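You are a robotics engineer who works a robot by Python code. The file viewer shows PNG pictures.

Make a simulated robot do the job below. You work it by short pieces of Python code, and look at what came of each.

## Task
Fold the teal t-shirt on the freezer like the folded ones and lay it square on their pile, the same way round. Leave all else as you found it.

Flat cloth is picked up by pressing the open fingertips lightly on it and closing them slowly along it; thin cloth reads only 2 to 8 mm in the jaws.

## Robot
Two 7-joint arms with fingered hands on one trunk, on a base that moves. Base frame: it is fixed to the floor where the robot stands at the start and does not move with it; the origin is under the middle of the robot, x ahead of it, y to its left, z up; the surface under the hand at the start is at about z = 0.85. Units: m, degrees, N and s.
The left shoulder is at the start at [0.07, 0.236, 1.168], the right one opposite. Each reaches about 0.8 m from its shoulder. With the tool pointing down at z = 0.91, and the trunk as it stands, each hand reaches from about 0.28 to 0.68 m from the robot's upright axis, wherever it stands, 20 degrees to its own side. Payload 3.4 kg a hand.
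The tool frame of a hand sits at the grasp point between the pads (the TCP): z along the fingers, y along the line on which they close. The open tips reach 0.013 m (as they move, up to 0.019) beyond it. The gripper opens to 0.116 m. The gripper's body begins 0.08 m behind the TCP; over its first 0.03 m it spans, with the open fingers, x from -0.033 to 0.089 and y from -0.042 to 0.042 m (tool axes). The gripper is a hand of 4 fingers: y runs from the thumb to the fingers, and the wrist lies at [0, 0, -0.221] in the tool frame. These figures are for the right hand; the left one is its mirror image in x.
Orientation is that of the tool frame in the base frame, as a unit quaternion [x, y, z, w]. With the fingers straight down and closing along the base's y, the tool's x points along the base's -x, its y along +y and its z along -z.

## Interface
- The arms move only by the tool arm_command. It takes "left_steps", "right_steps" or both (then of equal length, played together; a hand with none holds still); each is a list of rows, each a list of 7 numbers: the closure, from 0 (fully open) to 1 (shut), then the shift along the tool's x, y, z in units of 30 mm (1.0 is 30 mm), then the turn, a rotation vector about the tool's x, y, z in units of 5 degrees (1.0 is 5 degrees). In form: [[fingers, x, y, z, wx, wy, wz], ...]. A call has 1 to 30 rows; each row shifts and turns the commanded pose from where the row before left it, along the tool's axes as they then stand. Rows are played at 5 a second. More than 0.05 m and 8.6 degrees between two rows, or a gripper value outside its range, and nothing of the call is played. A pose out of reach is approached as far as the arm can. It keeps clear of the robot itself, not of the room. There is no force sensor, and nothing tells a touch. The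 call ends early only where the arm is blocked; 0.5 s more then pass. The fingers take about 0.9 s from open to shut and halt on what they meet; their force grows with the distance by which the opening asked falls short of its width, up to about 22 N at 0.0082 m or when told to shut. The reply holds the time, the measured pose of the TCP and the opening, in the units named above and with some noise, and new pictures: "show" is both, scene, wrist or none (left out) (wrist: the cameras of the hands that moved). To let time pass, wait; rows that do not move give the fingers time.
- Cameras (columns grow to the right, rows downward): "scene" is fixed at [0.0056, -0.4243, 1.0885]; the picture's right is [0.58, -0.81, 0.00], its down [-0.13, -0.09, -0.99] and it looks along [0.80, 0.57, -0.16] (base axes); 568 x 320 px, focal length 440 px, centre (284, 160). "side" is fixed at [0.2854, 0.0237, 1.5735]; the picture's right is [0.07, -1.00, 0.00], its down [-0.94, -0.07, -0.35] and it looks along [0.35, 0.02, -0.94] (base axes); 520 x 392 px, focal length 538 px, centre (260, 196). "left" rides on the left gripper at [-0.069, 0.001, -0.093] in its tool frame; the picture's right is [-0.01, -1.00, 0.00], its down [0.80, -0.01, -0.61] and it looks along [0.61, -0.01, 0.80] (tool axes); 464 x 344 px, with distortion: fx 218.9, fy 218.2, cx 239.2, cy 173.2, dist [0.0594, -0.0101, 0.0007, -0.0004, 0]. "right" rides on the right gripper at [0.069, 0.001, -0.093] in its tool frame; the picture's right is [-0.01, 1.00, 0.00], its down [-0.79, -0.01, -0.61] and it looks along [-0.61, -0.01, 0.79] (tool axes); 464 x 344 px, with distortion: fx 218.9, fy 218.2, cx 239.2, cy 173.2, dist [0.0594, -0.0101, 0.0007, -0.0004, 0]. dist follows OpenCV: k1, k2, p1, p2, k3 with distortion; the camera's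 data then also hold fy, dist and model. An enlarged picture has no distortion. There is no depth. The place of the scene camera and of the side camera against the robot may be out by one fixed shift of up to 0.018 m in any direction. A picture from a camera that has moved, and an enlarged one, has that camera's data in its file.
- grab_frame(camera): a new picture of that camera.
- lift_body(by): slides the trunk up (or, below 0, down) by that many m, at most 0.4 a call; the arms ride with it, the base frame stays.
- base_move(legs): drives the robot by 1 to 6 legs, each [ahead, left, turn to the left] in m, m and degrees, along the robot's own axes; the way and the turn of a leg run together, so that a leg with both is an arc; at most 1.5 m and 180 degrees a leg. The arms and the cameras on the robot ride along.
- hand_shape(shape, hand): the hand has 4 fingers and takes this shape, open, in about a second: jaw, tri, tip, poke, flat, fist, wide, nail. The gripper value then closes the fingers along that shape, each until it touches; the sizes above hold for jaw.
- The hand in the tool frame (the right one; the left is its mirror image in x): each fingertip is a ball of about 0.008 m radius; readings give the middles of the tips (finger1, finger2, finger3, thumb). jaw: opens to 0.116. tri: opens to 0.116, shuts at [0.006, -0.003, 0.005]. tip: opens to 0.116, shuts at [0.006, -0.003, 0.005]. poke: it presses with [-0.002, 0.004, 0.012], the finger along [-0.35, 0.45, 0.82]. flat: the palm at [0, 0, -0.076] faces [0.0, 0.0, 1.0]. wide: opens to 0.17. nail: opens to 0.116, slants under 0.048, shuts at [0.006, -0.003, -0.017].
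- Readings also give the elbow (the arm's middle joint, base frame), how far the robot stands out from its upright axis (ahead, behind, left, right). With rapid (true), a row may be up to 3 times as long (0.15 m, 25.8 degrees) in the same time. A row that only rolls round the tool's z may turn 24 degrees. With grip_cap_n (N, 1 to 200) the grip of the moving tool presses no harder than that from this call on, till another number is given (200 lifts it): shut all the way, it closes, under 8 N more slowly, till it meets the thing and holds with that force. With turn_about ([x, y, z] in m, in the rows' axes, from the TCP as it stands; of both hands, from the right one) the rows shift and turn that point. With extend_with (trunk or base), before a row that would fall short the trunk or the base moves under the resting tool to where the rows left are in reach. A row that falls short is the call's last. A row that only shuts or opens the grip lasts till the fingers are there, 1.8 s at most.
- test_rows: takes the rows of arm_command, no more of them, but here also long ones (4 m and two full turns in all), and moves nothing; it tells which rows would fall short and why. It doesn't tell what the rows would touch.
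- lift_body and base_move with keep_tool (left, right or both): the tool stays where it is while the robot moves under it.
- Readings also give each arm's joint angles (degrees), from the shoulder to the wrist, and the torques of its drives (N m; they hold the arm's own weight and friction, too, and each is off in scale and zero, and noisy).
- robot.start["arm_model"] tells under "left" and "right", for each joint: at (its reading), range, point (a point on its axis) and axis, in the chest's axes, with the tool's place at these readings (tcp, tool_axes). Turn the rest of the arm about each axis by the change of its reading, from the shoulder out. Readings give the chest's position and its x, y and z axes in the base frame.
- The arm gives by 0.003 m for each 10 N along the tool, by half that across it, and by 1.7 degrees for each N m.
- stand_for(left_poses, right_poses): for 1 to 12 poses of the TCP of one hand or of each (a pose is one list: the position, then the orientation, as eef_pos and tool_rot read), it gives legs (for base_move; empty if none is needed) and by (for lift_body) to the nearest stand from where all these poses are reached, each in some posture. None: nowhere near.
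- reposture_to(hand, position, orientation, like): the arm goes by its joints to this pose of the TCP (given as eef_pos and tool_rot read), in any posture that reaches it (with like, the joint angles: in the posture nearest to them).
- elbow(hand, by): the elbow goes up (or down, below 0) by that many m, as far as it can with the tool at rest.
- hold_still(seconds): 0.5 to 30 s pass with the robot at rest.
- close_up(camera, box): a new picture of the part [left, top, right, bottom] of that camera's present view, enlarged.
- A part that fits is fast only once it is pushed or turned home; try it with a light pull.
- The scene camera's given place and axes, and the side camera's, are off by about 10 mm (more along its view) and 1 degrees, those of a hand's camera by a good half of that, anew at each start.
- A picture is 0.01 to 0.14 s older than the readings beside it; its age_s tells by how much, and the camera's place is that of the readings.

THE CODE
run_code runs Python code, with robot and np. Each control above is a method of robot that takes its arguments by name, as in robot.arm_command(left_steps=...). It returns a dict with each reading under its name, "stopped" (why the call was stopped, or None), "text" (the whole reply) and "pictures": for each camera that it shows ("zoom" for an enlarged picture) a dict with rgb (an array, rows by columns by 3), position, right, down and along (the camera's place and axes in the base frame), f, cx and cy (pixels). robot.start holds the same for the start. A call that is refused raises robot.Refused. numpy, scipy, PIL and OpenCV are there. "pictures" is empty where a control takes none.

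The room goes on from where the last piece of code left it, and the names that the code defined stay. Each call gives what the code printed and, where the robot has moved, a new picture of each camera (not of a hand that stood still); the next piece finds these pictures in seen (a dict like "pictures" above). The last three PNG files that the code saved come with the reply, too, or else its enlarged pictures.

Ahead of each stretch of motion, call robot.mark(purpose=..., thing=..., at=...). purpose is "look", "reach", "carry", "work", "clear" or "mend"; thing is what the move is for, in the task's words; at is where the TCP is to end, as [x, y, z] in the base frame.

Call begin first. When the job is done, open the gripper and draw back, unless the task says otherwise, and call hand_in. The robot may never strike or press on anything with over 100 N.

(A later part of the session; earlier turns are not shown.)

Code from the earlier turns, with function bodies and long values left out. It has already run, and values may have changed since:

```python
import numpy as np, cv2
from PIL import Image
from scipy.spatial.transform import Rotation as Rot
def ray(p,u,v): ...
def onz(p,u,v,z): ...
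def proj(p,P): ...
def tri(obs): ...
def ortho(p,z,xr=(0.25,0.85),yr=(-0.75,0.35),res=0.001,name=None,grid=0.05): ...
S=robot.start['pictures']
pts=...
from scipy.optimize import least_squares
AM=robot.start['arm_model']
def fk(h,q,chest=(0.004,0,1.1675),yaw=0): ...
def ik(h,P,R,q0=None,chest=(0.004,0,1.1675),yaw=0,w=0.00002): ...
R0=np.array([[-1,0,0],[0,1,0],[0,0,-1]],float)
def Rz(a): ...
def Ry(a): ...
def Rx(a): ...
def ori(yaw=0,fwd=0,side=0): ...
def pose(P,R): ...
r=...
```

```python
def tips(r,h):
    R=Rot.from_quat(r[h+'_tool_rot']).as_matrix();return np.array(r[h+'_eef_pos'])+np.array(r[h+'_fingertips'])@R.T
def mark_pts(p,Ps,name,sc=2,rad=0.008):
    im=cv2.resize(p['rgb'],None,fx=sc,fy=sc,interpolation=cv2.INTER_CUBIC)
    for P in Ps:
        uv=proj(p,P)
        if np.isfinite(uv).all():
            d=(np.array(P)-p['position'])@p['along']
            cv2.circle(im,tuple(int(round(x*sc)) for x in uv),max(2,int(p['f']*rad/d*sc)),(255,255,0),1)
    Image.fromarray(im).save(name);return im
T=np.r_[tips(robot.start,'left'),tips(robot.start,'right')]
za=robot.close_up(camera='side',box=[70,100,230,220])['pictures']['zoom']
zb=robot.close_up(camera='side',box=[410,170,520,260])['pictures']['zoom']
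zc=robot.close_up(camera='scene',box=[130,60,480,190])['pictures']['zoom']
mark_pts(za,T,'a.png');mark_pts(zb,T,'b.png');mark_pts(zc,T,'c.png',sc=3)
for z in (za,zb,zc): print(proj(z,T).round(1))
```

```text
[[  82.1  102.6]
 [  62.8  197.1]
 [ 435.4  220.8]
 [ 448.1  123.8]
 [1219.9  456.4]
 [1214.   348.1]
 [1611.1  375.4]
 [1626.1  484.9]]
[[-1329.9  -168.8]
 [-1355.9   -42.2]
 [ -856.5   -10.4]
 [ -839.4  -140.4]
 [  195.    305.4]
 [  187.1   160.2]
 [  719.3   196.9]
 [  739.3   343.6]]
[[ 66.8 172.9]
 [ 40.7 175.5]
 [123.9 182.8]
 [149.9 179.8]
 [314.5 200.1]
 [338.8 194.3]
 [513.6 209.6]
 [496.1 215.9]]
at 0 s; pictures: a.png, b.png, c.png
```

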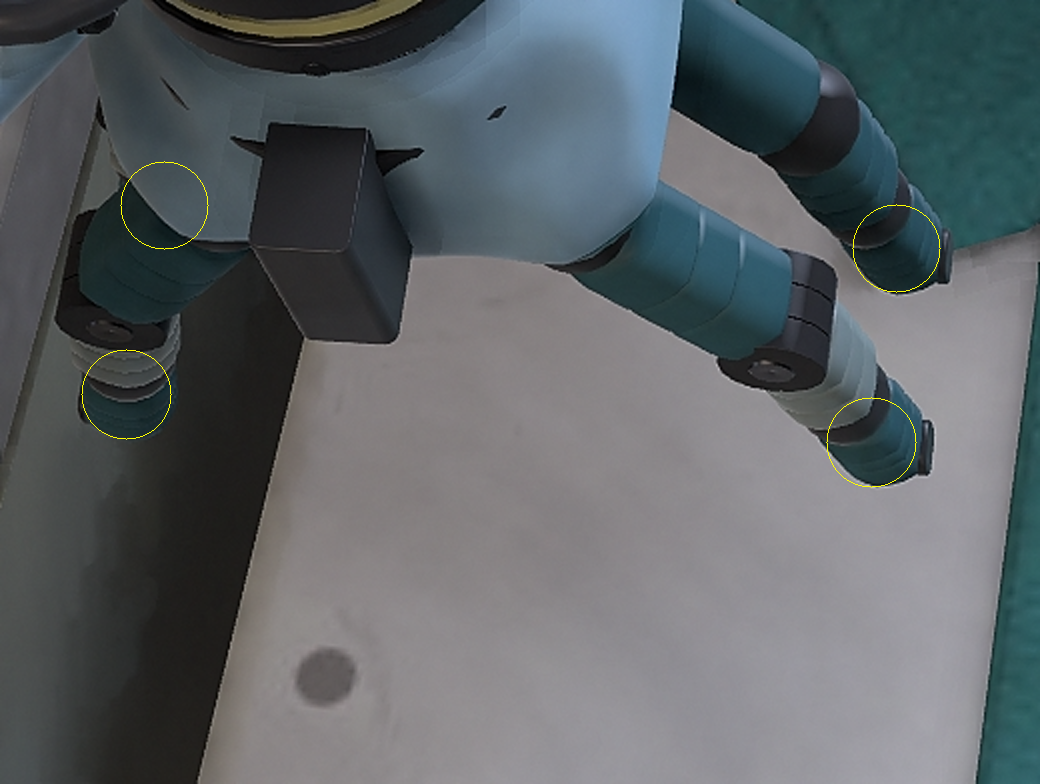

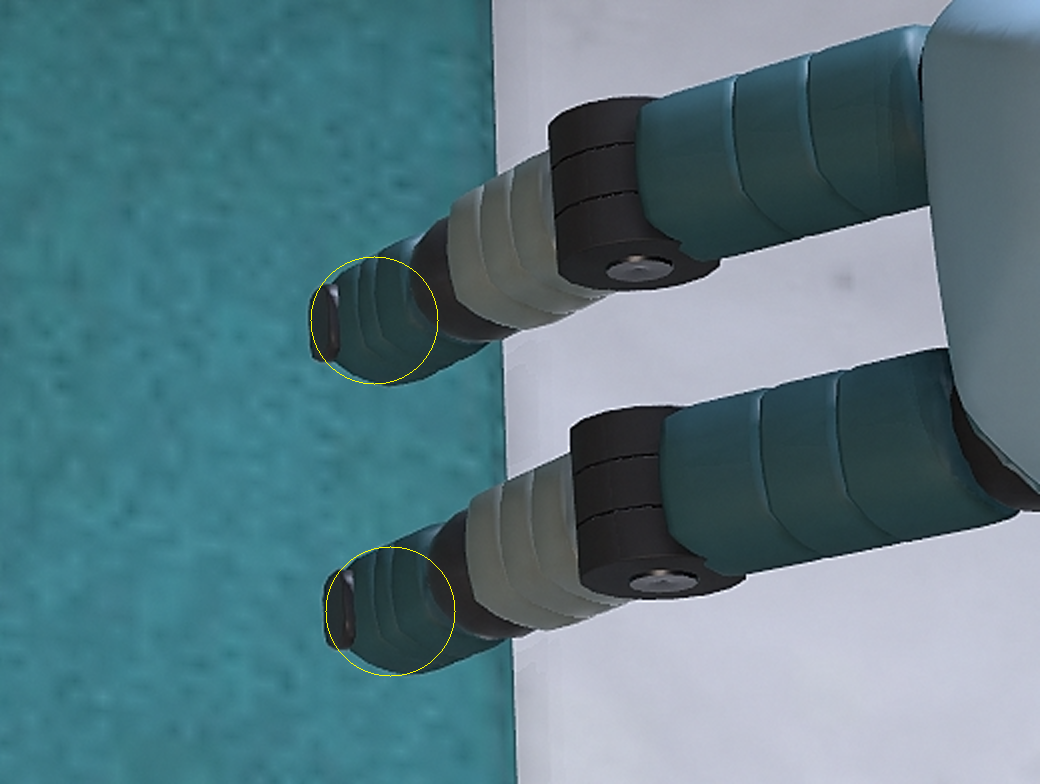

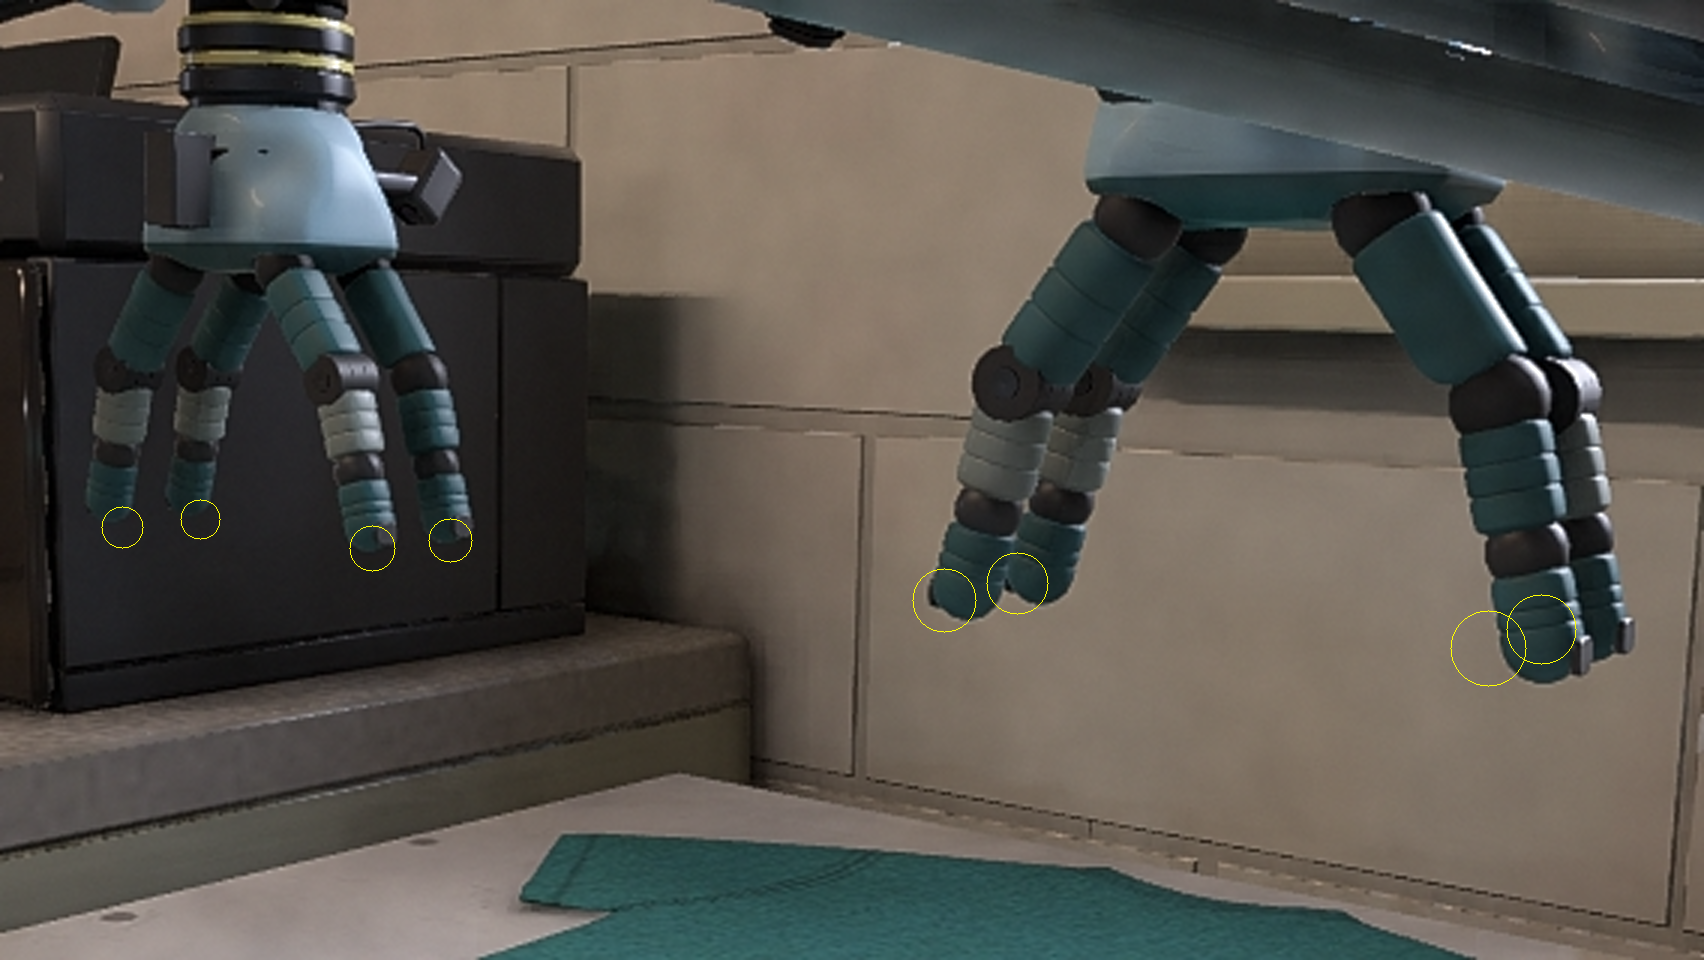

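```python
CAL={k:np.zeros(6) for k in ('side','scene','left','right')}
def cal(p,c,v=None):
    v=CAL[c] if v is None else v
    A=np.array([p['right'],p['down'],p['along']],float).T
    U,_,Vt=np.linalg.svd(A);A=U@Vt
    A2=A@Rot.from_rotvec(v[3:]).as_matrix()
    q=dict(p);q['position']=np.array(p['position'])+A@v[:3];q['right'],q['down'],q['along']=A2.T
    return q
KNOWN=[('side',za,T[1],125/2,392/2),('side',za,T[2],876/2,440/2),('side',za,T[3],898/2,246/2),('side',zb,T[4],402/2,607/2),('side',zb,T[5],387/2,319/2)]
for i,(u,v) in enumerate([(189,493),(109,497),(368,528),(445,522),(965,587),(1042,573),(1590,625),(1540,645)]): KNOWN.append(('scene',zc,T[i],u/3,v/3))
FEAT={k:[(c,S[c],u,v) for c,u,v in o] for k,o in pts.items()}
FEAT['cuffLtop']=[('side',S['side'],529/3,256/3),('scene',S['scene'],738/3,594/3)]
FEAT['neckL']=[('side',S['side'],944/3,105/3),('scene',S['scene'],1072/3,615/3)]
def ba(verbose=True):
    cams=list(CAL);names=list(FEAT)
    x0=np.r_[np.concatenate([CAL[c] for c in cams]),0.847,0.004,np.concatenate([onz(FEAT[n][0][1],*FEAT[n][0][2:],0.85)[:2] for n in names])]
    def f(x):
        V={c:x[6*i:6*i+6] for i,c in enumerate(cams)};zt,th=x[24:26];r=[(zt-0.85)/0.01,(th-0.004)/0.002]
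        for c in cams:
            s=1 if c in('side','scene') else 0.6
            r+=list(V[c][:3]/(0.007*s))+list(V[c][3:]/(0.011*s))
        for c,p,P,u,v in KNOWN:
            q=cal(p,c,V[c]);d=(P-q['position'])@q['along'];r+=list((proj(q,P)-(u,v))/p['f']*d/0.0008)
        for j,n in enumerate(names):
            P=np.r_[x[26+2*j:28+2*j],zt+(0 if n.startswith('dot') else th)]
            for c,p,u,v in FEAT[n]:
                r+=list((proj(cal(p,c,V[c]),P)-(u,v))/0.7)
        return np.array(r)
    s=least_squares(f,x0,loss='soft_l1');x=s.x
    cov=np.linalg.inv(s.jac.T@s.jac)
    for i,c in enumerate(cams):
        CAL[c]=x[6*i:6*i+6];print(c,(CAL[c][:3]*1000).round(1),np.degrees(CAL[c][3:]).round(2))
    print('ztop',x[24].round(4),'+-',np.sqrt(cov[24,24]).round(4),'th',x[25].round(4),'rms',np.sqrt((s.fun**2).mean()).round(2))
    out={n:x[26+2*j:28+2*j] for j,n in enumerate(names)}
    for n in names: print(n,out[n].round(4))
    return x[24],out
ZT,FP=ba()
ps=cal(S['side'],'side');print('hemR',onz(ps,1386/3,1009/3,ZT+0.004))
ortho(ps,ZT+0.004,xr=(0.3,0.9),yr=(-0.4,0.3),res=0.0006,name='o_side.png')
ortho(cal(S['right'],'right'),ZT+0.04,xr=(0.35,0.75),yr=(-0.65,-0.25),res=0.0005,name='o_right.png');
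```

```text
side [-1.1  0.2  2. ] [-0.01  0.03 -0.  ]
scene [-10.1   2.8  18.2] [-0.1   0.71 -1.05]
left [10.6  2.6 -2.9] [-0.12  0.25  0.01]
right [  1.4  -9.5 -11.1] [-0.03  0.19 -0.23]
ztop 0.8487 +- 0.0012 th 0.0025 rms 0.75
hemL [0.3839 0.0987]
pitR [ 0.6393 -0.2401]
cuffRlow [ 0.625  -0.2768]
cuffRtop [ 0.7099 -0.3347]
neckR [ 0.8289 -0.1314]
pitL [0.6463 0.095 ]
dot [ 0.8081 -0.2696]
dot2 [ 0.5773 -0.2627]
dotL [0.5266 0.2419]
cuffLtop [0.7243 0.1852]
neckL [ 0.8325 -0.0248]
hemR [ 0.37593657 -0.2320227   0.85271898]
at 0 s; pictures: o_side.png, o_right.png
```

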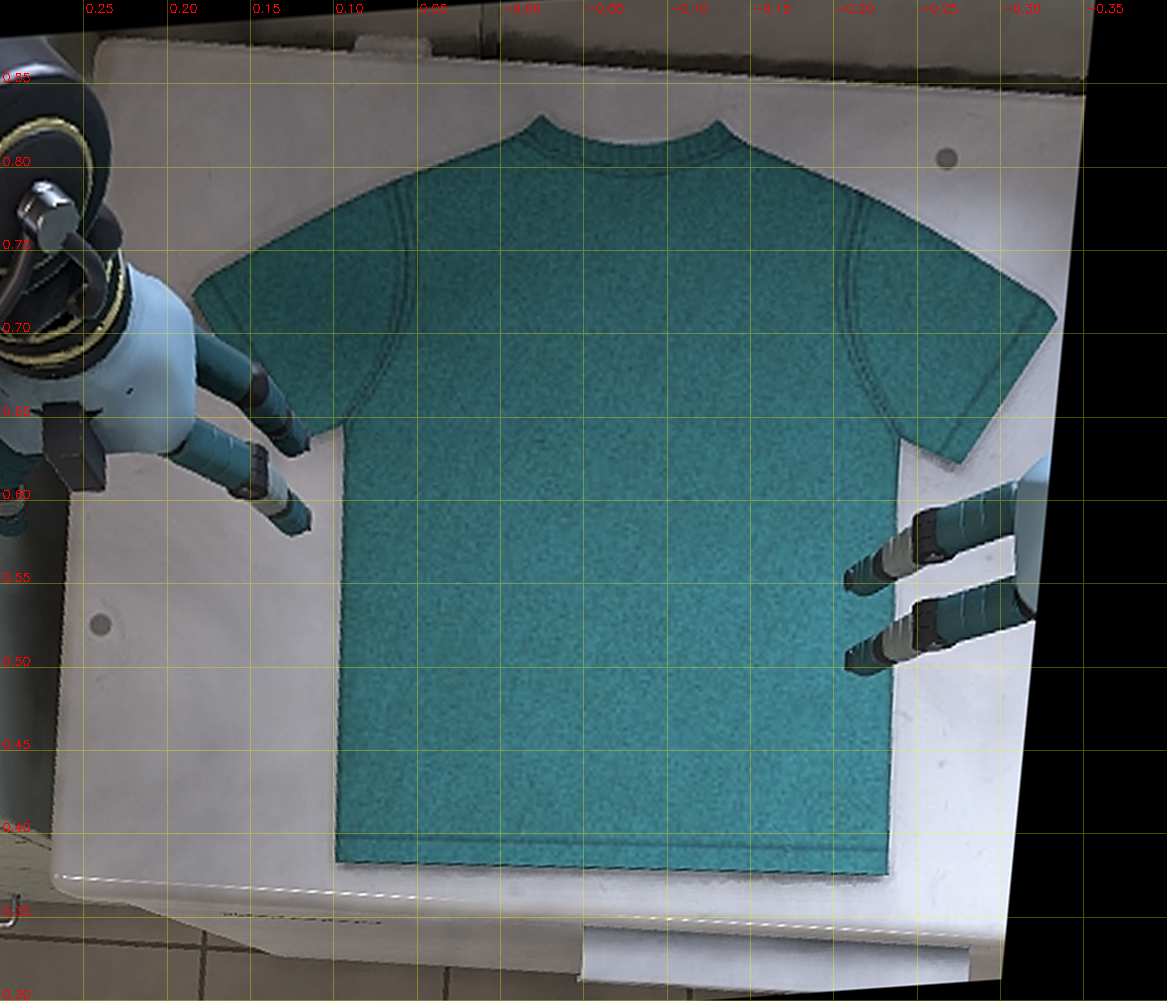

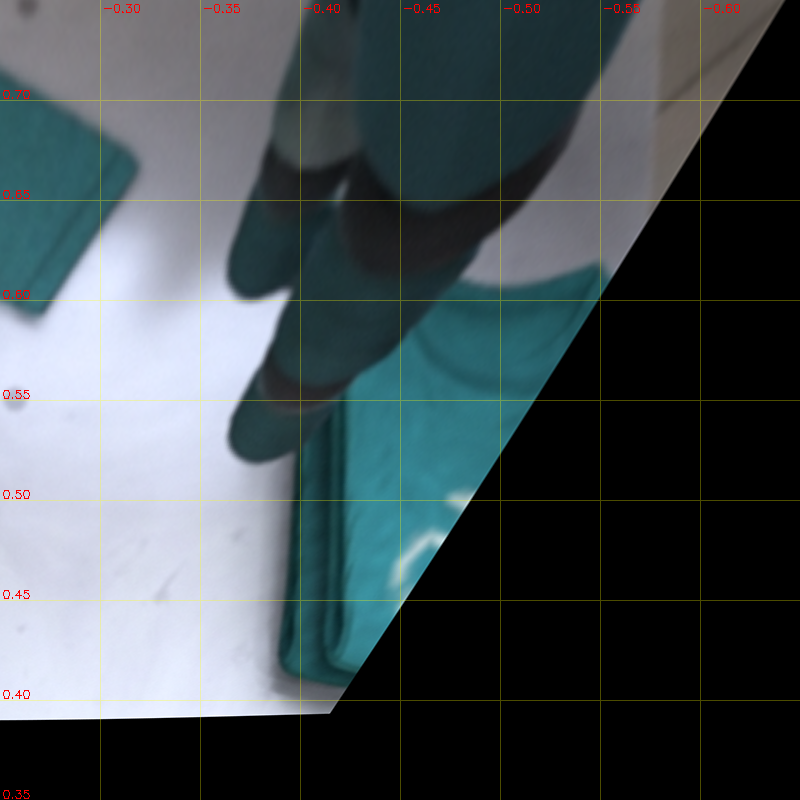

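```python
ANG=-1.4; O=np.array([0.380,-0.0667])
U=np.array([np.cos(np.radians(ANG)),np.sin(np.radians(ANG))]);V=np.array([-U[1],U[0]])
def sh(a,s,z): return np.r_[O+a*U+s*V,z]
def tosh(P): d=np.array(P)[:2]-O;return np.array([d@U,d@V])
for n in FP: print(n,tosh(FP[n]).round(4))
def ikm(h,P,R,q0,chest,yaw,mg=5,el=22):
    m=AM[h];rg=np.array(m['range'],float);lo=rg[:,0]+mg;hi=rg[:,1]-mg;lo[3]=el
    q0=np.clip(np.array(q0,float),lo+.01,hi-.01)
    def f(q):
        p,Rr,_=fk(h,q,chest,yaw)
        return np.r_[p-P,0.2*Rot.from_matrix(Rr@R.T).as_rotvec(),1e-5*(q-q0)]
    s=least_squares(f,q0,bounds=(lo,hi),max_nfev=30)
    return s.x,np.linalg.norm(s.fun[:6])
def segd(a,b,c,d):
    t=np.linspace(0,1,12)[:,None];A=a+(b-a)*t;B=c+(d-c)*t
    return np.linalg.norm(A[:,None]-B[None],axis=2).min()
def clear(ql,qr,ch,yaw):
    pl,_,L=fk('left',ql,ch,yaw);pr,_,Rr=fk('right',qr,ch,yaw)
    sl=[(L[1],L[3]),(L[3],L[5]),(L[5],pl)];sr=[(Rr[1],Rr[3]),(Rr[3],Rr[5]),(Rr[5],pr)]
    return min(segd(*a,*b) for a in sl for b in sr)
import time;t0=time.time()
# left flap: left hand sleeve, right hand hem
for by,yaw in [(-0.14,0),(-0.10,0),(-0.07,0),(-0.05,-10),(0.0,-10),(0.0,-20),(0.05,-20),(0.08,-30),(0.15,-35)]:
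    ch=(0.069,by,1.1675);out=[]
    ql=AM['left']['at'];qr=AM['right']['at']
    for (Pl,Rl,Pr,Rr) in [(sh(0.30,0.213,0.86),ori(34),sh(0.035,0.145,0.86),ori(20)),(sh(0.30,0.085,0.96),ori(0,12),sh(0.035,0.085,0.92),ori(20)),(sh(0.30,-0.045,0.87),ori(-34,20),sh(0.035,0.025,0.87),ori(20,0,15))]:
        ql,e1=ikm('left',Pl,Rl,ql,ch,yaw);qr,e2=ikm('right',Pr,Rr,qr,ch,yaw)
        out.append((round(e1,3),round(e2,3),round(clear(ql,qr,ch,yaw),3)))
    print(by,yaw,[tuple(map(float,o)) for o in out],ql.round(0),qr.round(0))
print(time.time()-t0)
```

```text
hemL [-0.0002  0.1654]
pitR [ 0.2635 -0.167 ]
cuffRlow [ 0.2501 -0.2041]
cuffRtop [ 0.3363 -0.2599]
neckR [ 0.4504 -0.0538]
pitL [0.2623 0.1682]
dot [ 0.4329 -0.1924]
dot2 [ 0.202  -0.1911]
dotL [0.139  0.3121]
cuffLtop [0.3381 0.2602]
neckL [0.4513 0.0529]
-0.14 0 [(0.0, 0.026, 0.147), (0.0, 0.0, 0.124), (0.0, 0.0, 0.126)] [  75.    8.  -83.   63. -122.   76.  -68.] [  69.   12.  -86.  104. -110.   79.  161.]
-0.1 0 [(0.0, 0.0, 0.13), (0.0, 0.0, 0.135), (0.0, 0.0, 0.128)] [  78.    0.  -88.   54. -118.   73.  -67.] [  63.   20.  -81.  111. -113.   83.  158.]
-0.07 0 [(0.0, 0.0, 0.14), (0.0, 0.0, 0.137), (0.0, 0.0, 0.124)] [  76.   -7.  -84.   45. -121.   74.  -69.] [  57.   25.  -75.  115. -115.   87.  154.]
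-0.05 -10 [(0.0, 0.004, 0.185), (0.0, 0.0, 0.162), (0.0, 0.0, 0.147)] [  75.    9.  -83.   62. -123.   78.  -59.] [  66.   17.  -83.  108. -109.   82.  148.]
0.0 -10 [(0.0, 0.0, 0.194), (0.0, 0.0, 0.167), (0.0, 0.0, 0.141)] [  76.   -4.  -84.   46. -123.   76.  -61.] [  69.   28.  -86.  114. -105.   78.  145.]
0.0 -20 [(0.0, 0.008, 0.22), (0.0, 0.0, 0.183), (0.0, 0.0, 0.162)] [  75.   16.  -82.   67. -124.   81.  -52.] [  65.   14.  -82.  104. -107.   83.  136.]
0.05 -20 [(0.0, 0.0, 0.224), (0.0, 0.0, 0.186), (0.0, 0.0, 0.156)] [  76.    4.  -83.   52. -123.   79.  -54.] [  64.   23.  -79.  108. -106.   84.  131.]
0.08 -30 [(0.0, 0.0, 0.241), (0.0, 0.0, 0.199), (0.0, 0.0, 0.169)] [  75.   17.  -82.   62. -124.   82.  -47.] [  66.   15.  -80.   99. -103.   85.  121.]
0.15 -35 [(0.0, 0.0, 0.254), (0.0, 0.0, 0.204), (0.0, 0.0, 0.165)] [  77.    8.  -83.   46. -122.   79.  -49.] [ 69.  17. -81.  94. -98.  84. 109.]
8.439885139465332
at 0 s; pictures: none, as the robot has not moved
```

```python
from scipy.spatial.transform import Slerp
from scipy.interpolate import PchipInterpolator
CMD={};LAST={'r':robot.start};LOG=[]
def meas(r,h): return np.array(r[h+'_eef_pos']),Rot.from_quat(r[h+'_tool_rot']).as_matrix()
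def sync(r,hands=('left','right')):
    for h in hands:
        P,R=meas(r,h);CMD[h]=(P,R,CMD[h][2] if h in CMD else 0.0)
    LAST['r']=r
def torows(h,seq):
    P,R,c=CMD[h];rows=[]
    for P2,R2,c2 in seq:
        d=R.T@(np.array(P2)-P)/0.03;w=np.degrees(Rot.from_matrix(R.T@R2).as_rotvec())/5
        rows.append([float(np.clip(c2,0,1))]+[float(x) for x in d]+[float(x) for x in w]);P,R=np.array(P2),R2
    return rows
def path(h,keys,start=None):
    # keys: (row number, P, R, closure); smooth in place, slerp in turn
    s=CMD[h] if start is None else start
    ks=[(0,)+tuple(s)]+list(keys);t=[k[0] for k in ks]
    fp=PchipInterpolator(t,np.array([k[1] for k in ks]));fr=Slerp(t,Rot.from_matrix([k[2] for k in ks]))
    return [(fp(i),fr(i).as_matrix(),float(np.interp(i,t,[k[3] for k in ks]))) for i in range(1,t[-1]+1)]
def args(L,R_):
    a={}
    if L is not None:a['left_steps']=torows('left',L)
    if R_ is not None:a['right_steps']=torows('right',R_)
    return a
def test(L=None,R_=None):
    a=args(L,R_)
    for k,v in a.items():
        v=np.array(v);print(k,len(v),'max step',(np.linalg.norm(v[:,1:4],axis=1).max()*30).round(1),'mm',(np.linalg.norm(v[:,4:],axis=1).max()*5).round(1),'deg')
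    print(robot.test_rows(**a)['text'])
def report(r):
    print('t',r['time_s'],'stopped',r['stopped'])
    for h in ('left','right'):
        P,R=meas(r,h);print(h,P,'err mm',((P-CMD[h][0])*1000).round(1),'deg',np.degrees(Rot.from_matrix(R@CMD[h][1].T).as_rotvec()).round(1),'w',r[h+'_gripper_width'],'q',r[h+'_joint angles'])
def go(L=None,R_=None,**kw):
    r=robot.arm_command(**args(L,R_),**kw)
    if L is not None:CMD['left']=tuple(L[-1])
    if R_ is not None:CMD['right']=tuple(R_[-1])
    LAST['r']=r;LOG.append(r);report(r);return r
sync(robot.start)
robot.mark(purpose='reach',thing='teal t-shirt',at=[0.535,-0.293,1.025])
r=robot.base_move(legs=[[0.062,-0.064,0]]);print(r['text']);sync(r)
```

```text
time_s: 1.9
left_eef_pos: [0.6038, 0.1071, 1.0147]
left_tool_rot: [0.0, 1.0, 0.0, -0.001]
left_gripper_width: 0.1162
left_shape: jaw
left_fingertips: [[-0.0178, 0.0658, 0.0047], [0.0194, 0.0661, 0.0049], [0.0192, -0.0659, 0.0048], [-0.0188, -0.0664, 0.0049]]
left_joint angles: [82.1, 31.4, -65.6, 79.9, -100.7, 108.5, -44.7]
left_joint torques: [10.63, -0.65, 7.22, 1.02, -0.07, -0.22, -0.08]
left_elbow: [0.3772, 0.2937, 1.1489]
right_eef_pos: [0.5335, -0.2903, 1.0257]
right_tool_rot: [0.0, 1.0, 0.0, -0.001]
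right_gripper_width: 0.1159
right_shape: jaw
right_fingertips: [[0.0184, 0.0656, 0.0054], [-0.0191, 0.0659, 0.0049], [-0.019, -0.0659, 0.0056], [0.0188, -0.0657, 0.0051]]
right_joint angles: [72.0, 46.8, -53.1, 102.3, -97.9, 115.3, 139.8]
right_joint torques: [11.2, 0.54, 6.29, 0.12, -0.04, -0.1, 0.08]
right_elbow: [0.3308, -0.4826, 1.1216]
trunk travel left (down, up): [-0.675, 0.265]
robot x, y, heading: [0.063, -0.068, -0.1]
stands out: [0.639, 0.263, 0.432, 0.497]
chest position: [0.0652, -0.0626, 1.167]
chest axes: [[1.0, 0.0001, -0.0032], [-0.0001, 1.0, 0.0002], [0.0032, -0.0002, 1.0]]
at 2 s; pictures: scene, right, left, side
```

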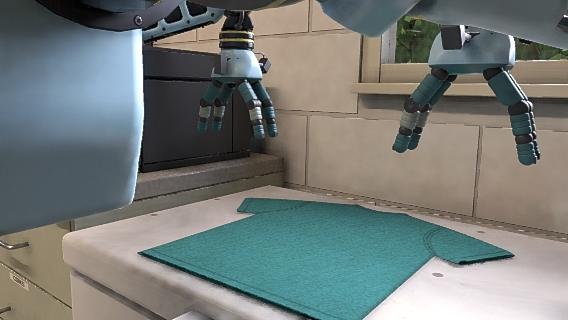

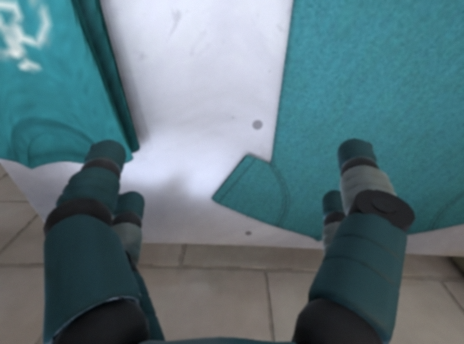

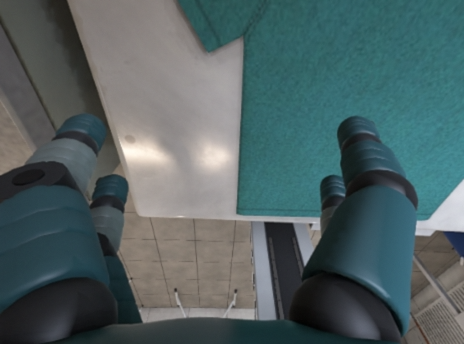

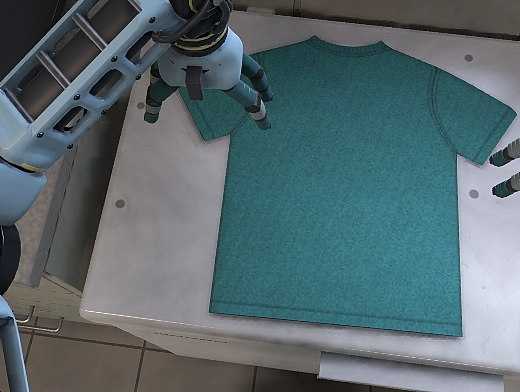

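```python
S1={k:v for k,v in seen.items()}
def handcam(h,P,R):
    p0=S[h];P0,R0_=meas(robot.start,h);q=dict(p0)
    q['position']=P+R@R0_.T@(p0['position']-P0)
    for k in('right','down','along'):q[k]=R@R0_.T@p0[k]
    return q
cor=np.array([[0.41,-0.41,0.885],[0.41,-0.59,0.885],[0.62,-0.59,0.885],[0.62,-0.41,0.885]])
Pw=np.array([0.63,-0.41,1.04])
for y in (165,180): print(proj(handcam('right',Pw,ori(y)),cor).round(0))
Rs=path('right',[(11,np.array([0.585,-0.36,1.03]),ori(85),0.33),(22,Pw,ori(170),0.66)])
Ls=path('left',[(22,sh(0.045,-0.11,0.95),ori(ANG),0.66)])
test(Ls,Rs)
```

```text
[[274. 216.]
 [393. 195.]
 [427.  37.]
 [240.  92.]]
[[240. 219.]
 [348. 219.]
 [407.  89.]
 [238.  93.]]
left_steps 22 max step 15.6 mm 0.1 deg
right_steps 22 max step 8.7 mm 7.7 deg
every row is in reach
left fingertips at the last pose, as now bent (base frame): [[0.442, -0.112, 0.945], [0.404, -0.111, 0.945], [0.401, -0.243, 0.945], [0.439, -0.244, 0.945]]
right fingertips at the last pose, as now bent (base frame): [[0.636, -0.478, 1.035], [0.599, -0.472, 1.035], [0.622, -0.342, 1.035], [0.659, -0.348, 1.035]]
at 2 s; pictures: scene, side
```

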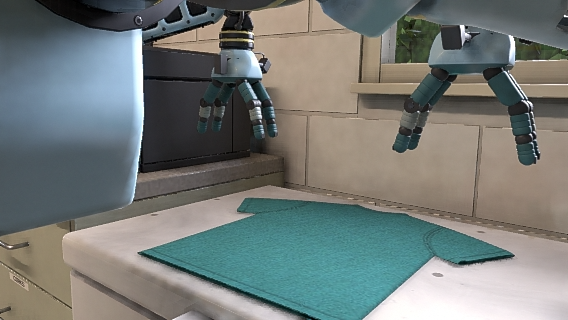

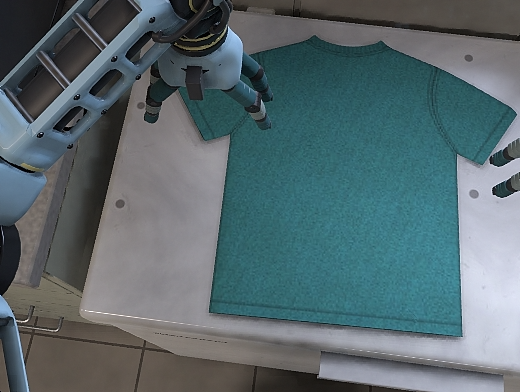

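```python
robot.mark(purpose='reach',thing='right sleeve and hem corner of the teal t-shirt, passing the pile',at=[0.63,-0.41,1.04])
r=go(Ls,Rs)
S2={c:robot.grab_frame(camera=c)['pictures'][c] for c in ('right','left','side','scene')}
z=robot.close_up(camera='right',box=[220,30,450,240])['pictures']['zoom'];Z2=z
Image.fromarray(z['rgb']).resize((928,696),Image.LANCZOS).save('a.png')
ortho(S2['right'],0.885,xr=(0.35,0.75),yr=(-0.70,-0.25),res=0.0005,name='o_right.png');
```

```text
t 7.6 stopped None
left [ 0.4253 -0.1776  0.95  ] err mm [3.  0.2 0. ] deg [ 0.3 -0.1  0. ] w 0.0403 q [84.2, -3.9, -84.2, 88.5, -96.3, 96.2, 0.3]
right [ 0.6293 -0.4108  1.04  ] err mm [-0.7 -0.8 -0. ] deg [-0.3  0.  -0.1] w 0.04 q [90.9, 46.0, -72.5, 66.2, -97.4, 106.8, -60.9]
at 8 s; pictures: scene, right, left, side, a.png, o_right.png
```

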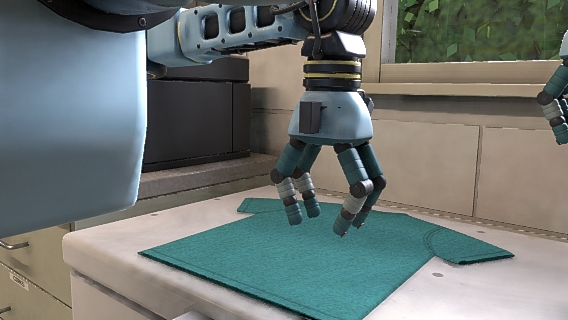

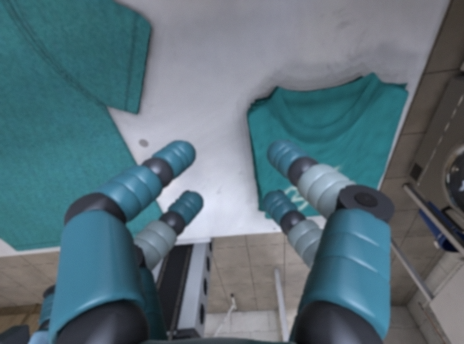

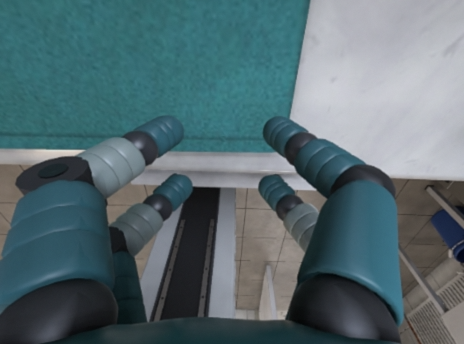

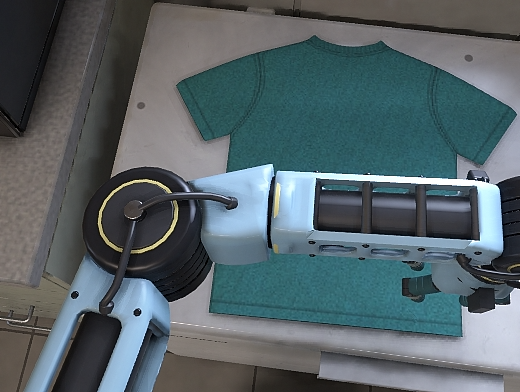

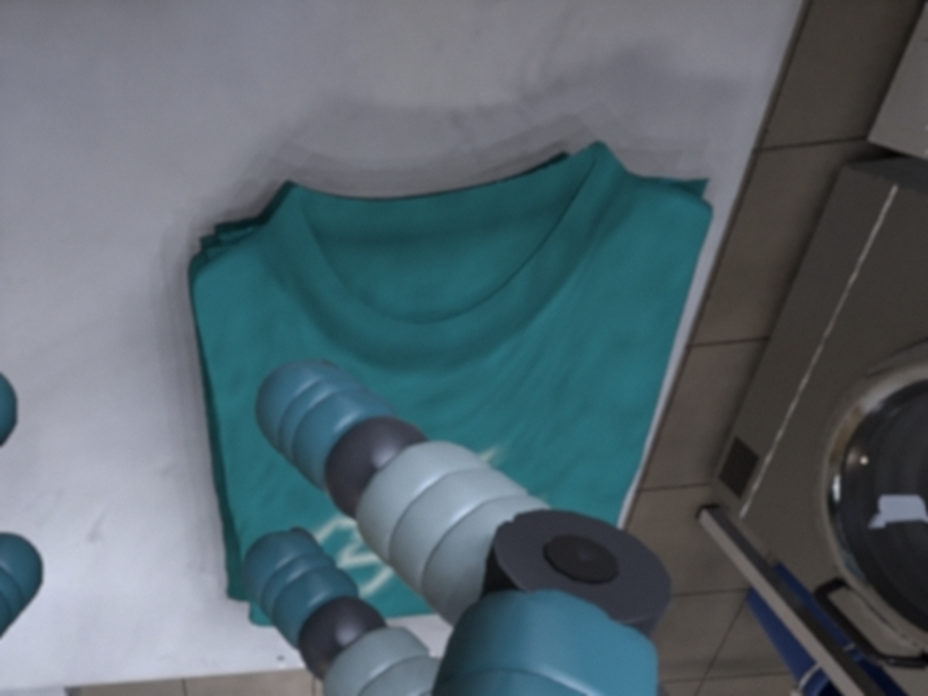

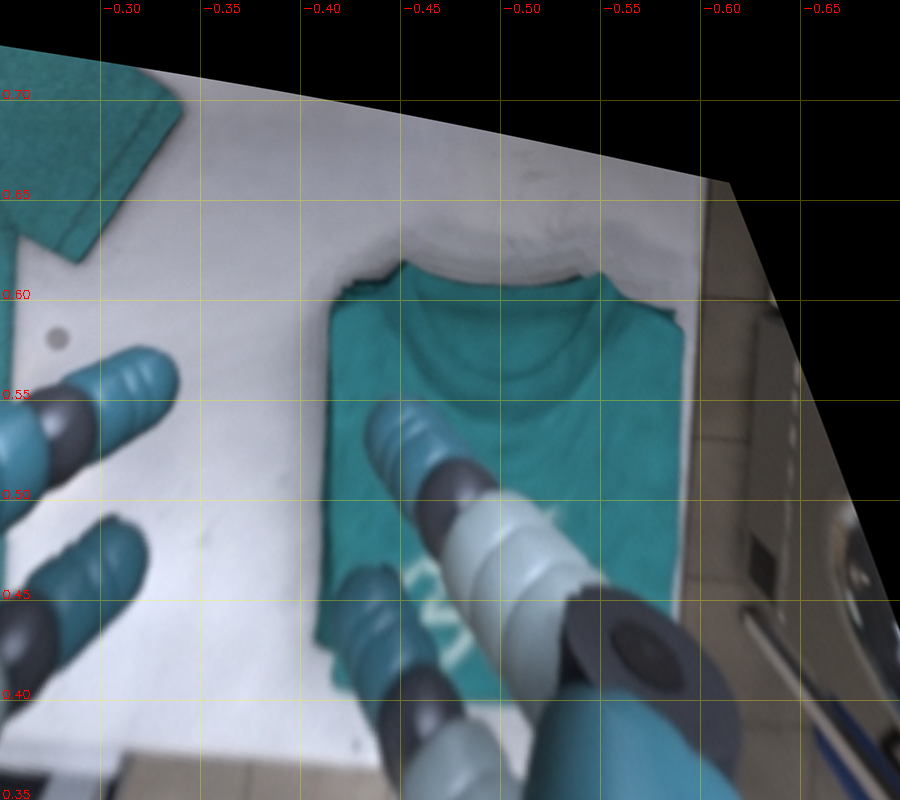

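```python
def crops(items,name,half=14,sc=8):
    tiles=[]
    for lab,p,u,v in items:
        M=np.array([[sc,0,-(u-0.5-half)*sc],[0,sc,-(v-0.5-half)*sc]],float)
        t=cv2.warpAffine(p['rgb'],M,(2*half*sc,2*half*sc),flags=cv2.INTER_CUBIC)
        t=np.ascontiguousarray(t);c=half*sc
        cv2.drawMarker(t,(c,c),(255,255,0),cv2.MARKER_CROSS,14,1);cv2.putText(t,'%s %.1f,%.1f'%(lab,u,v),(2,12),0,0.42,(255,0,0),1);tiles.append(t)
    while len(tiles)%6:tiles.append(np.zeros_like(tiles[0]))
    Image.fromarray(np.vstack([np.hstack(tiles[i:i+6]) for i in range(0,len(tiles),6)])).save(name)
NEW=[('dot2','right',S1['right'],257.5,125),('dot','right',S1['right'],248.5,233),('cuffRlow','right',S1['right'],248,154),('cuffRtop','right',S1['right'],212,199),('pitR','right',S1['right'],271,163),
('dot2','right',S2['right'],143.5,143),('cuffRlow','right',S2['right'],138,114),('cuffRtop','right',S2['right'],152,25),('pitR','right',S2['right'],106,106),('hemL','right',S2['right'],17,251),
('hemL','left',S1['left'],237,215),('pitL','left',S1['left'],244,36),('dotL','left',S1['left'],130,137),('cuffLlow','left',S1['left'],207,53),('hemR','left',S1['left'],427,221),
('cuffLlow','side',S2['side'],205,141),('hemR','side',S2['side'],462,336.5),('dot2','side',S1['side'],474,194),
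('pnR','right',S['right'],28/3,605/3),('pnR','right',S1['right'],29,168),('pnR','right',S2['right'],374,72),('pnL','right',S2['right'],278,86),('pshL','right',S1['right'],132,160),('pshL','right',S2['right'],247,112)]
crops([(n,p,u,v) for n,c,p,u,v in NEW],'a.png')
```

```text
at 8 s; pictures: a.png
```

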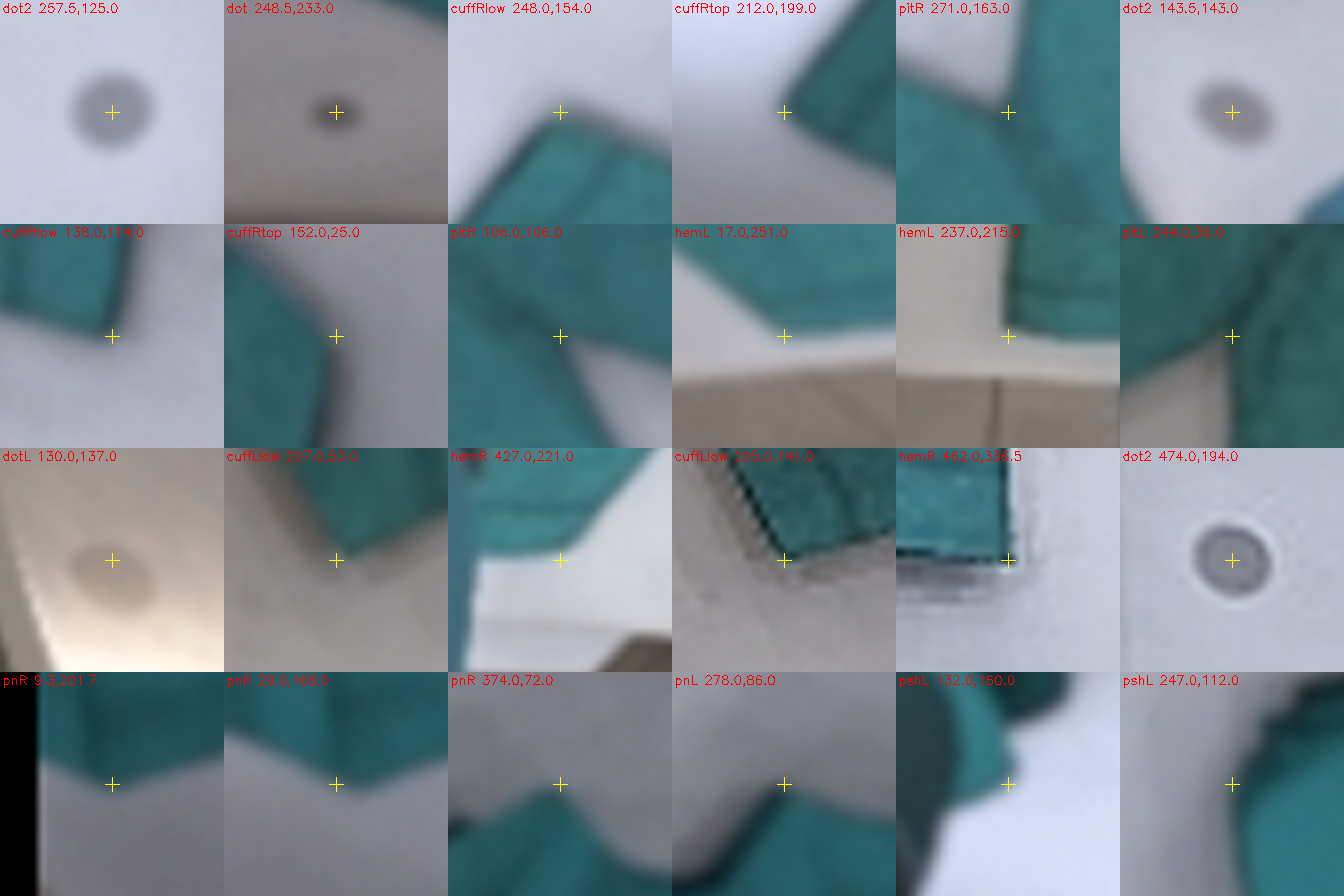

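```python
adj={2:(0,-0.5),4:(-0.5,0),5:(0.3,0.2),6:(-0.8,0.3),7:(-1,0),10:(0,-0.6),12:(0.2,2.2),13:(0.7,0),14:(0.5,-1),19:(2.5,1.3),20:(-0.7,0),18:(0,1)}
NEW2=[(n,c,p,u+adj.get(i,(0,0))[0],v+adj.get(i,(0,0))[1]) for i,(n,c,p,u,v) in enumerate(NEW)]
for n,c,p,u,v in NEW2[:18]:
    if n=='hemR' and c=='left' or n=='hemL' and c=='right': continue
    FEAT.setdefault(n,[]).append((c,p,u,v))
ZT,FP=ba()
for n in FP: print(n,tosh(FP[n]).round(4))
X,e=tri([(cal(p,c),u,v) for n,c,p,u,v in NEW2 if n=='pnR']);print('pile neck R',X,e)
X2,e=tri([(cal(p,c),u,v) for n,c,p,u,v in NEW2 if n=='pshL']);print('pile shoulder L',X2,e)
ortho(cal(S2['right'],'right'),X[2],xr=(0.35,0.70),yr=(-0.65,-0.35),res=0.0004,name='a.png',grid=0.02);
ortho(cal(S1['right'],'right'),X[2],xr=(0.35,0.70),yr=(-0.65,-0.35),res=0.0004,name='b.png',grid=0.02);
ortho(cal(S['right'],'right'),X[2],xr=(0.35,0.70),yr=(-0.65,-0.35),res=0.0004,name='c.png',grid=0.02);
```

```text
side [-1.8 -1.3  1.9] [-0.15  0.08  0.07]
scene [-10.6   2.5  17.8] [-0.13  0.75 -1.01]
left [ 9.   1.7 -2.3] [-0.06  0.34  0.03]
right [  3.6 -10.8 -11.6] [-0.06 -0.03 -0.05]
ztop 0.8484 +- 0.001 th 0.003 rms 0.81
hemL [0.3836 0.0991]
pitR [ 0.6381 -0.2406]
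cuffRlow [ 0.6218 -0.2759]
cuffRtop [ 0.7093 -0.3351]
neckR [ 0.8277 -0.1319]
pitL [0.6458 0.0942]
dot [ 0.8072 -0.2702]
dot2 [ 0.577  -0.2626]
dotL [0.527  0.2423]
cuffLtop [0.7237 0.1847]
neckL [ 0.8313 -0.0254]
cuffLlow [0.631  0.1308]
hemR [ 0.3751 -0.2325]
hemL [-0.0004  0.1658]
pitR [ 0.2623 -0.1676]
cuffRlow [ 0.2469 -0.2032]
cuffRtop [ 0.3358 -0.2603]
neckR [ 0.4491 -0.0542]
pitL [0.2618 0.1673]
dot [ 0.432 -0.193]
dot2 [ 0.2018 -0.191 ]
dotL [0.1394 0.3125]
cuffLtop [0.3374 0.2597]
neckL [0.4502 0.0524]
cuffLlow [0.2461 0.2035]
hemR [-0.0008 -0.1659]
pile neck R [ 0.62622738 -0.56120243  0.87945665] [0.0004409519866840469, 0.00043774289153090045, 0.00017108691238328007]
pile shoulder L [ 0.6097793  -0.42329267  0.88494665] [0.0024475684196658878, 0.002447568419665843]
at 8 s; pictures: a.png, b.png, c.png
```

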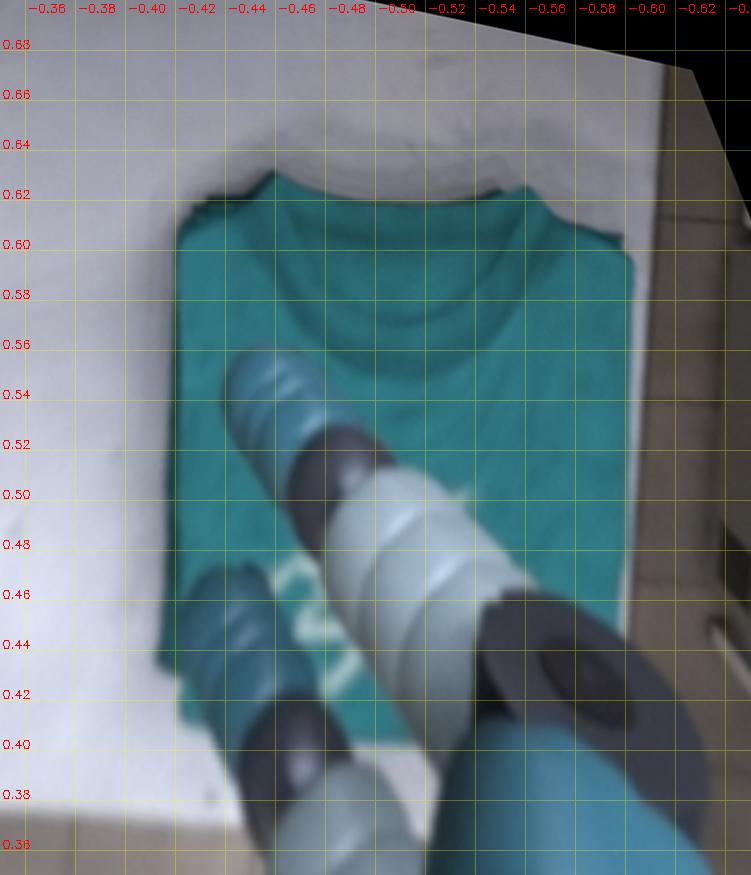

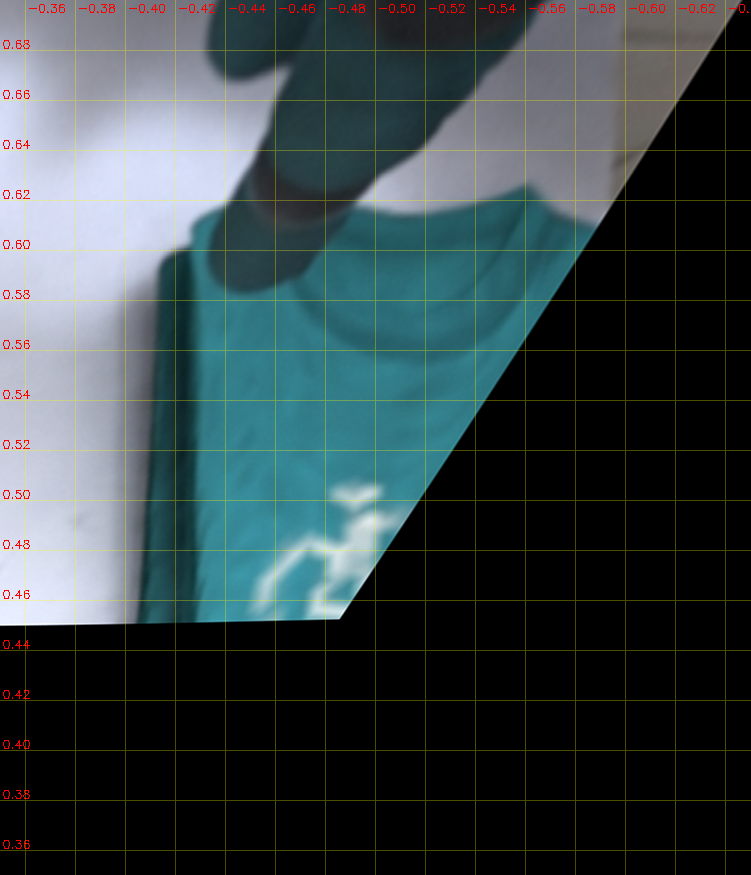

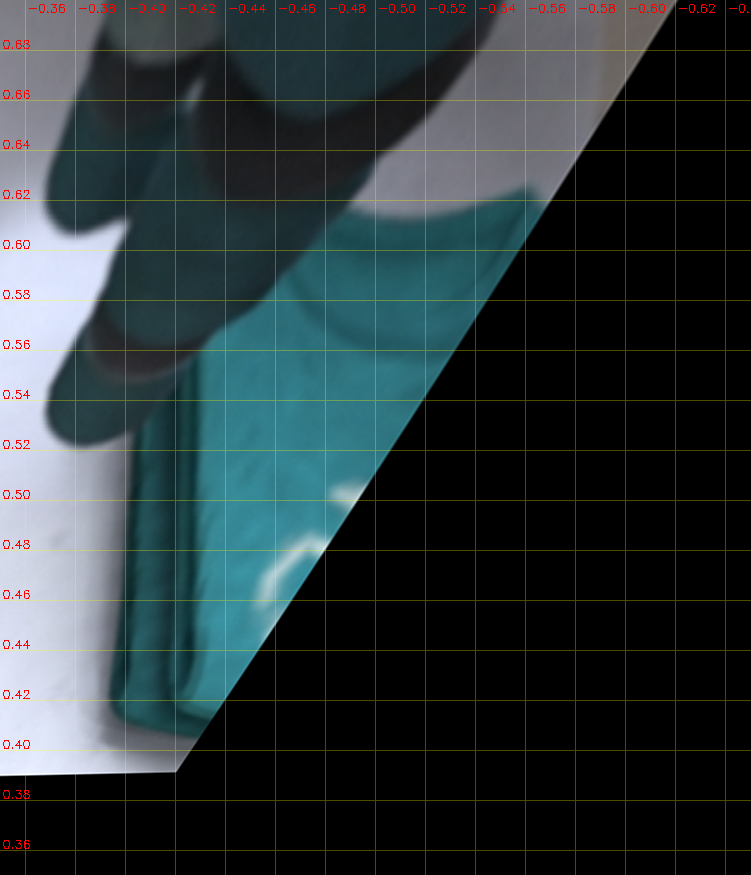

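```python
r=LAST['r']
for h in('left','right'):
    a=mark_pts(S2[h],tips(r,h),'a.png');b=mark_pts(cal(S2[h],h),tips(r,h),'b.png')
    Image.fromarray(np.hstack([a,b])).save(h+'.png')
    print(r[h+'_fingertips'])
```

```text
[[-0.0194, 0.0279, 0.0043], [0.0194, 0.0283, 0.0051], [0.0194, -0.028, 0.0033], [-0.0193, -0.0287, 0.0056]]
[[0.0192, 0.0272, 0.0043], [-0.0189, 0.0268, 0.004], [-0.0194, -0.0268, 0.0042], [0.019, -0.0274, 0.0035]]
at 8 s; pictures: a.png, b.png, right.png
```

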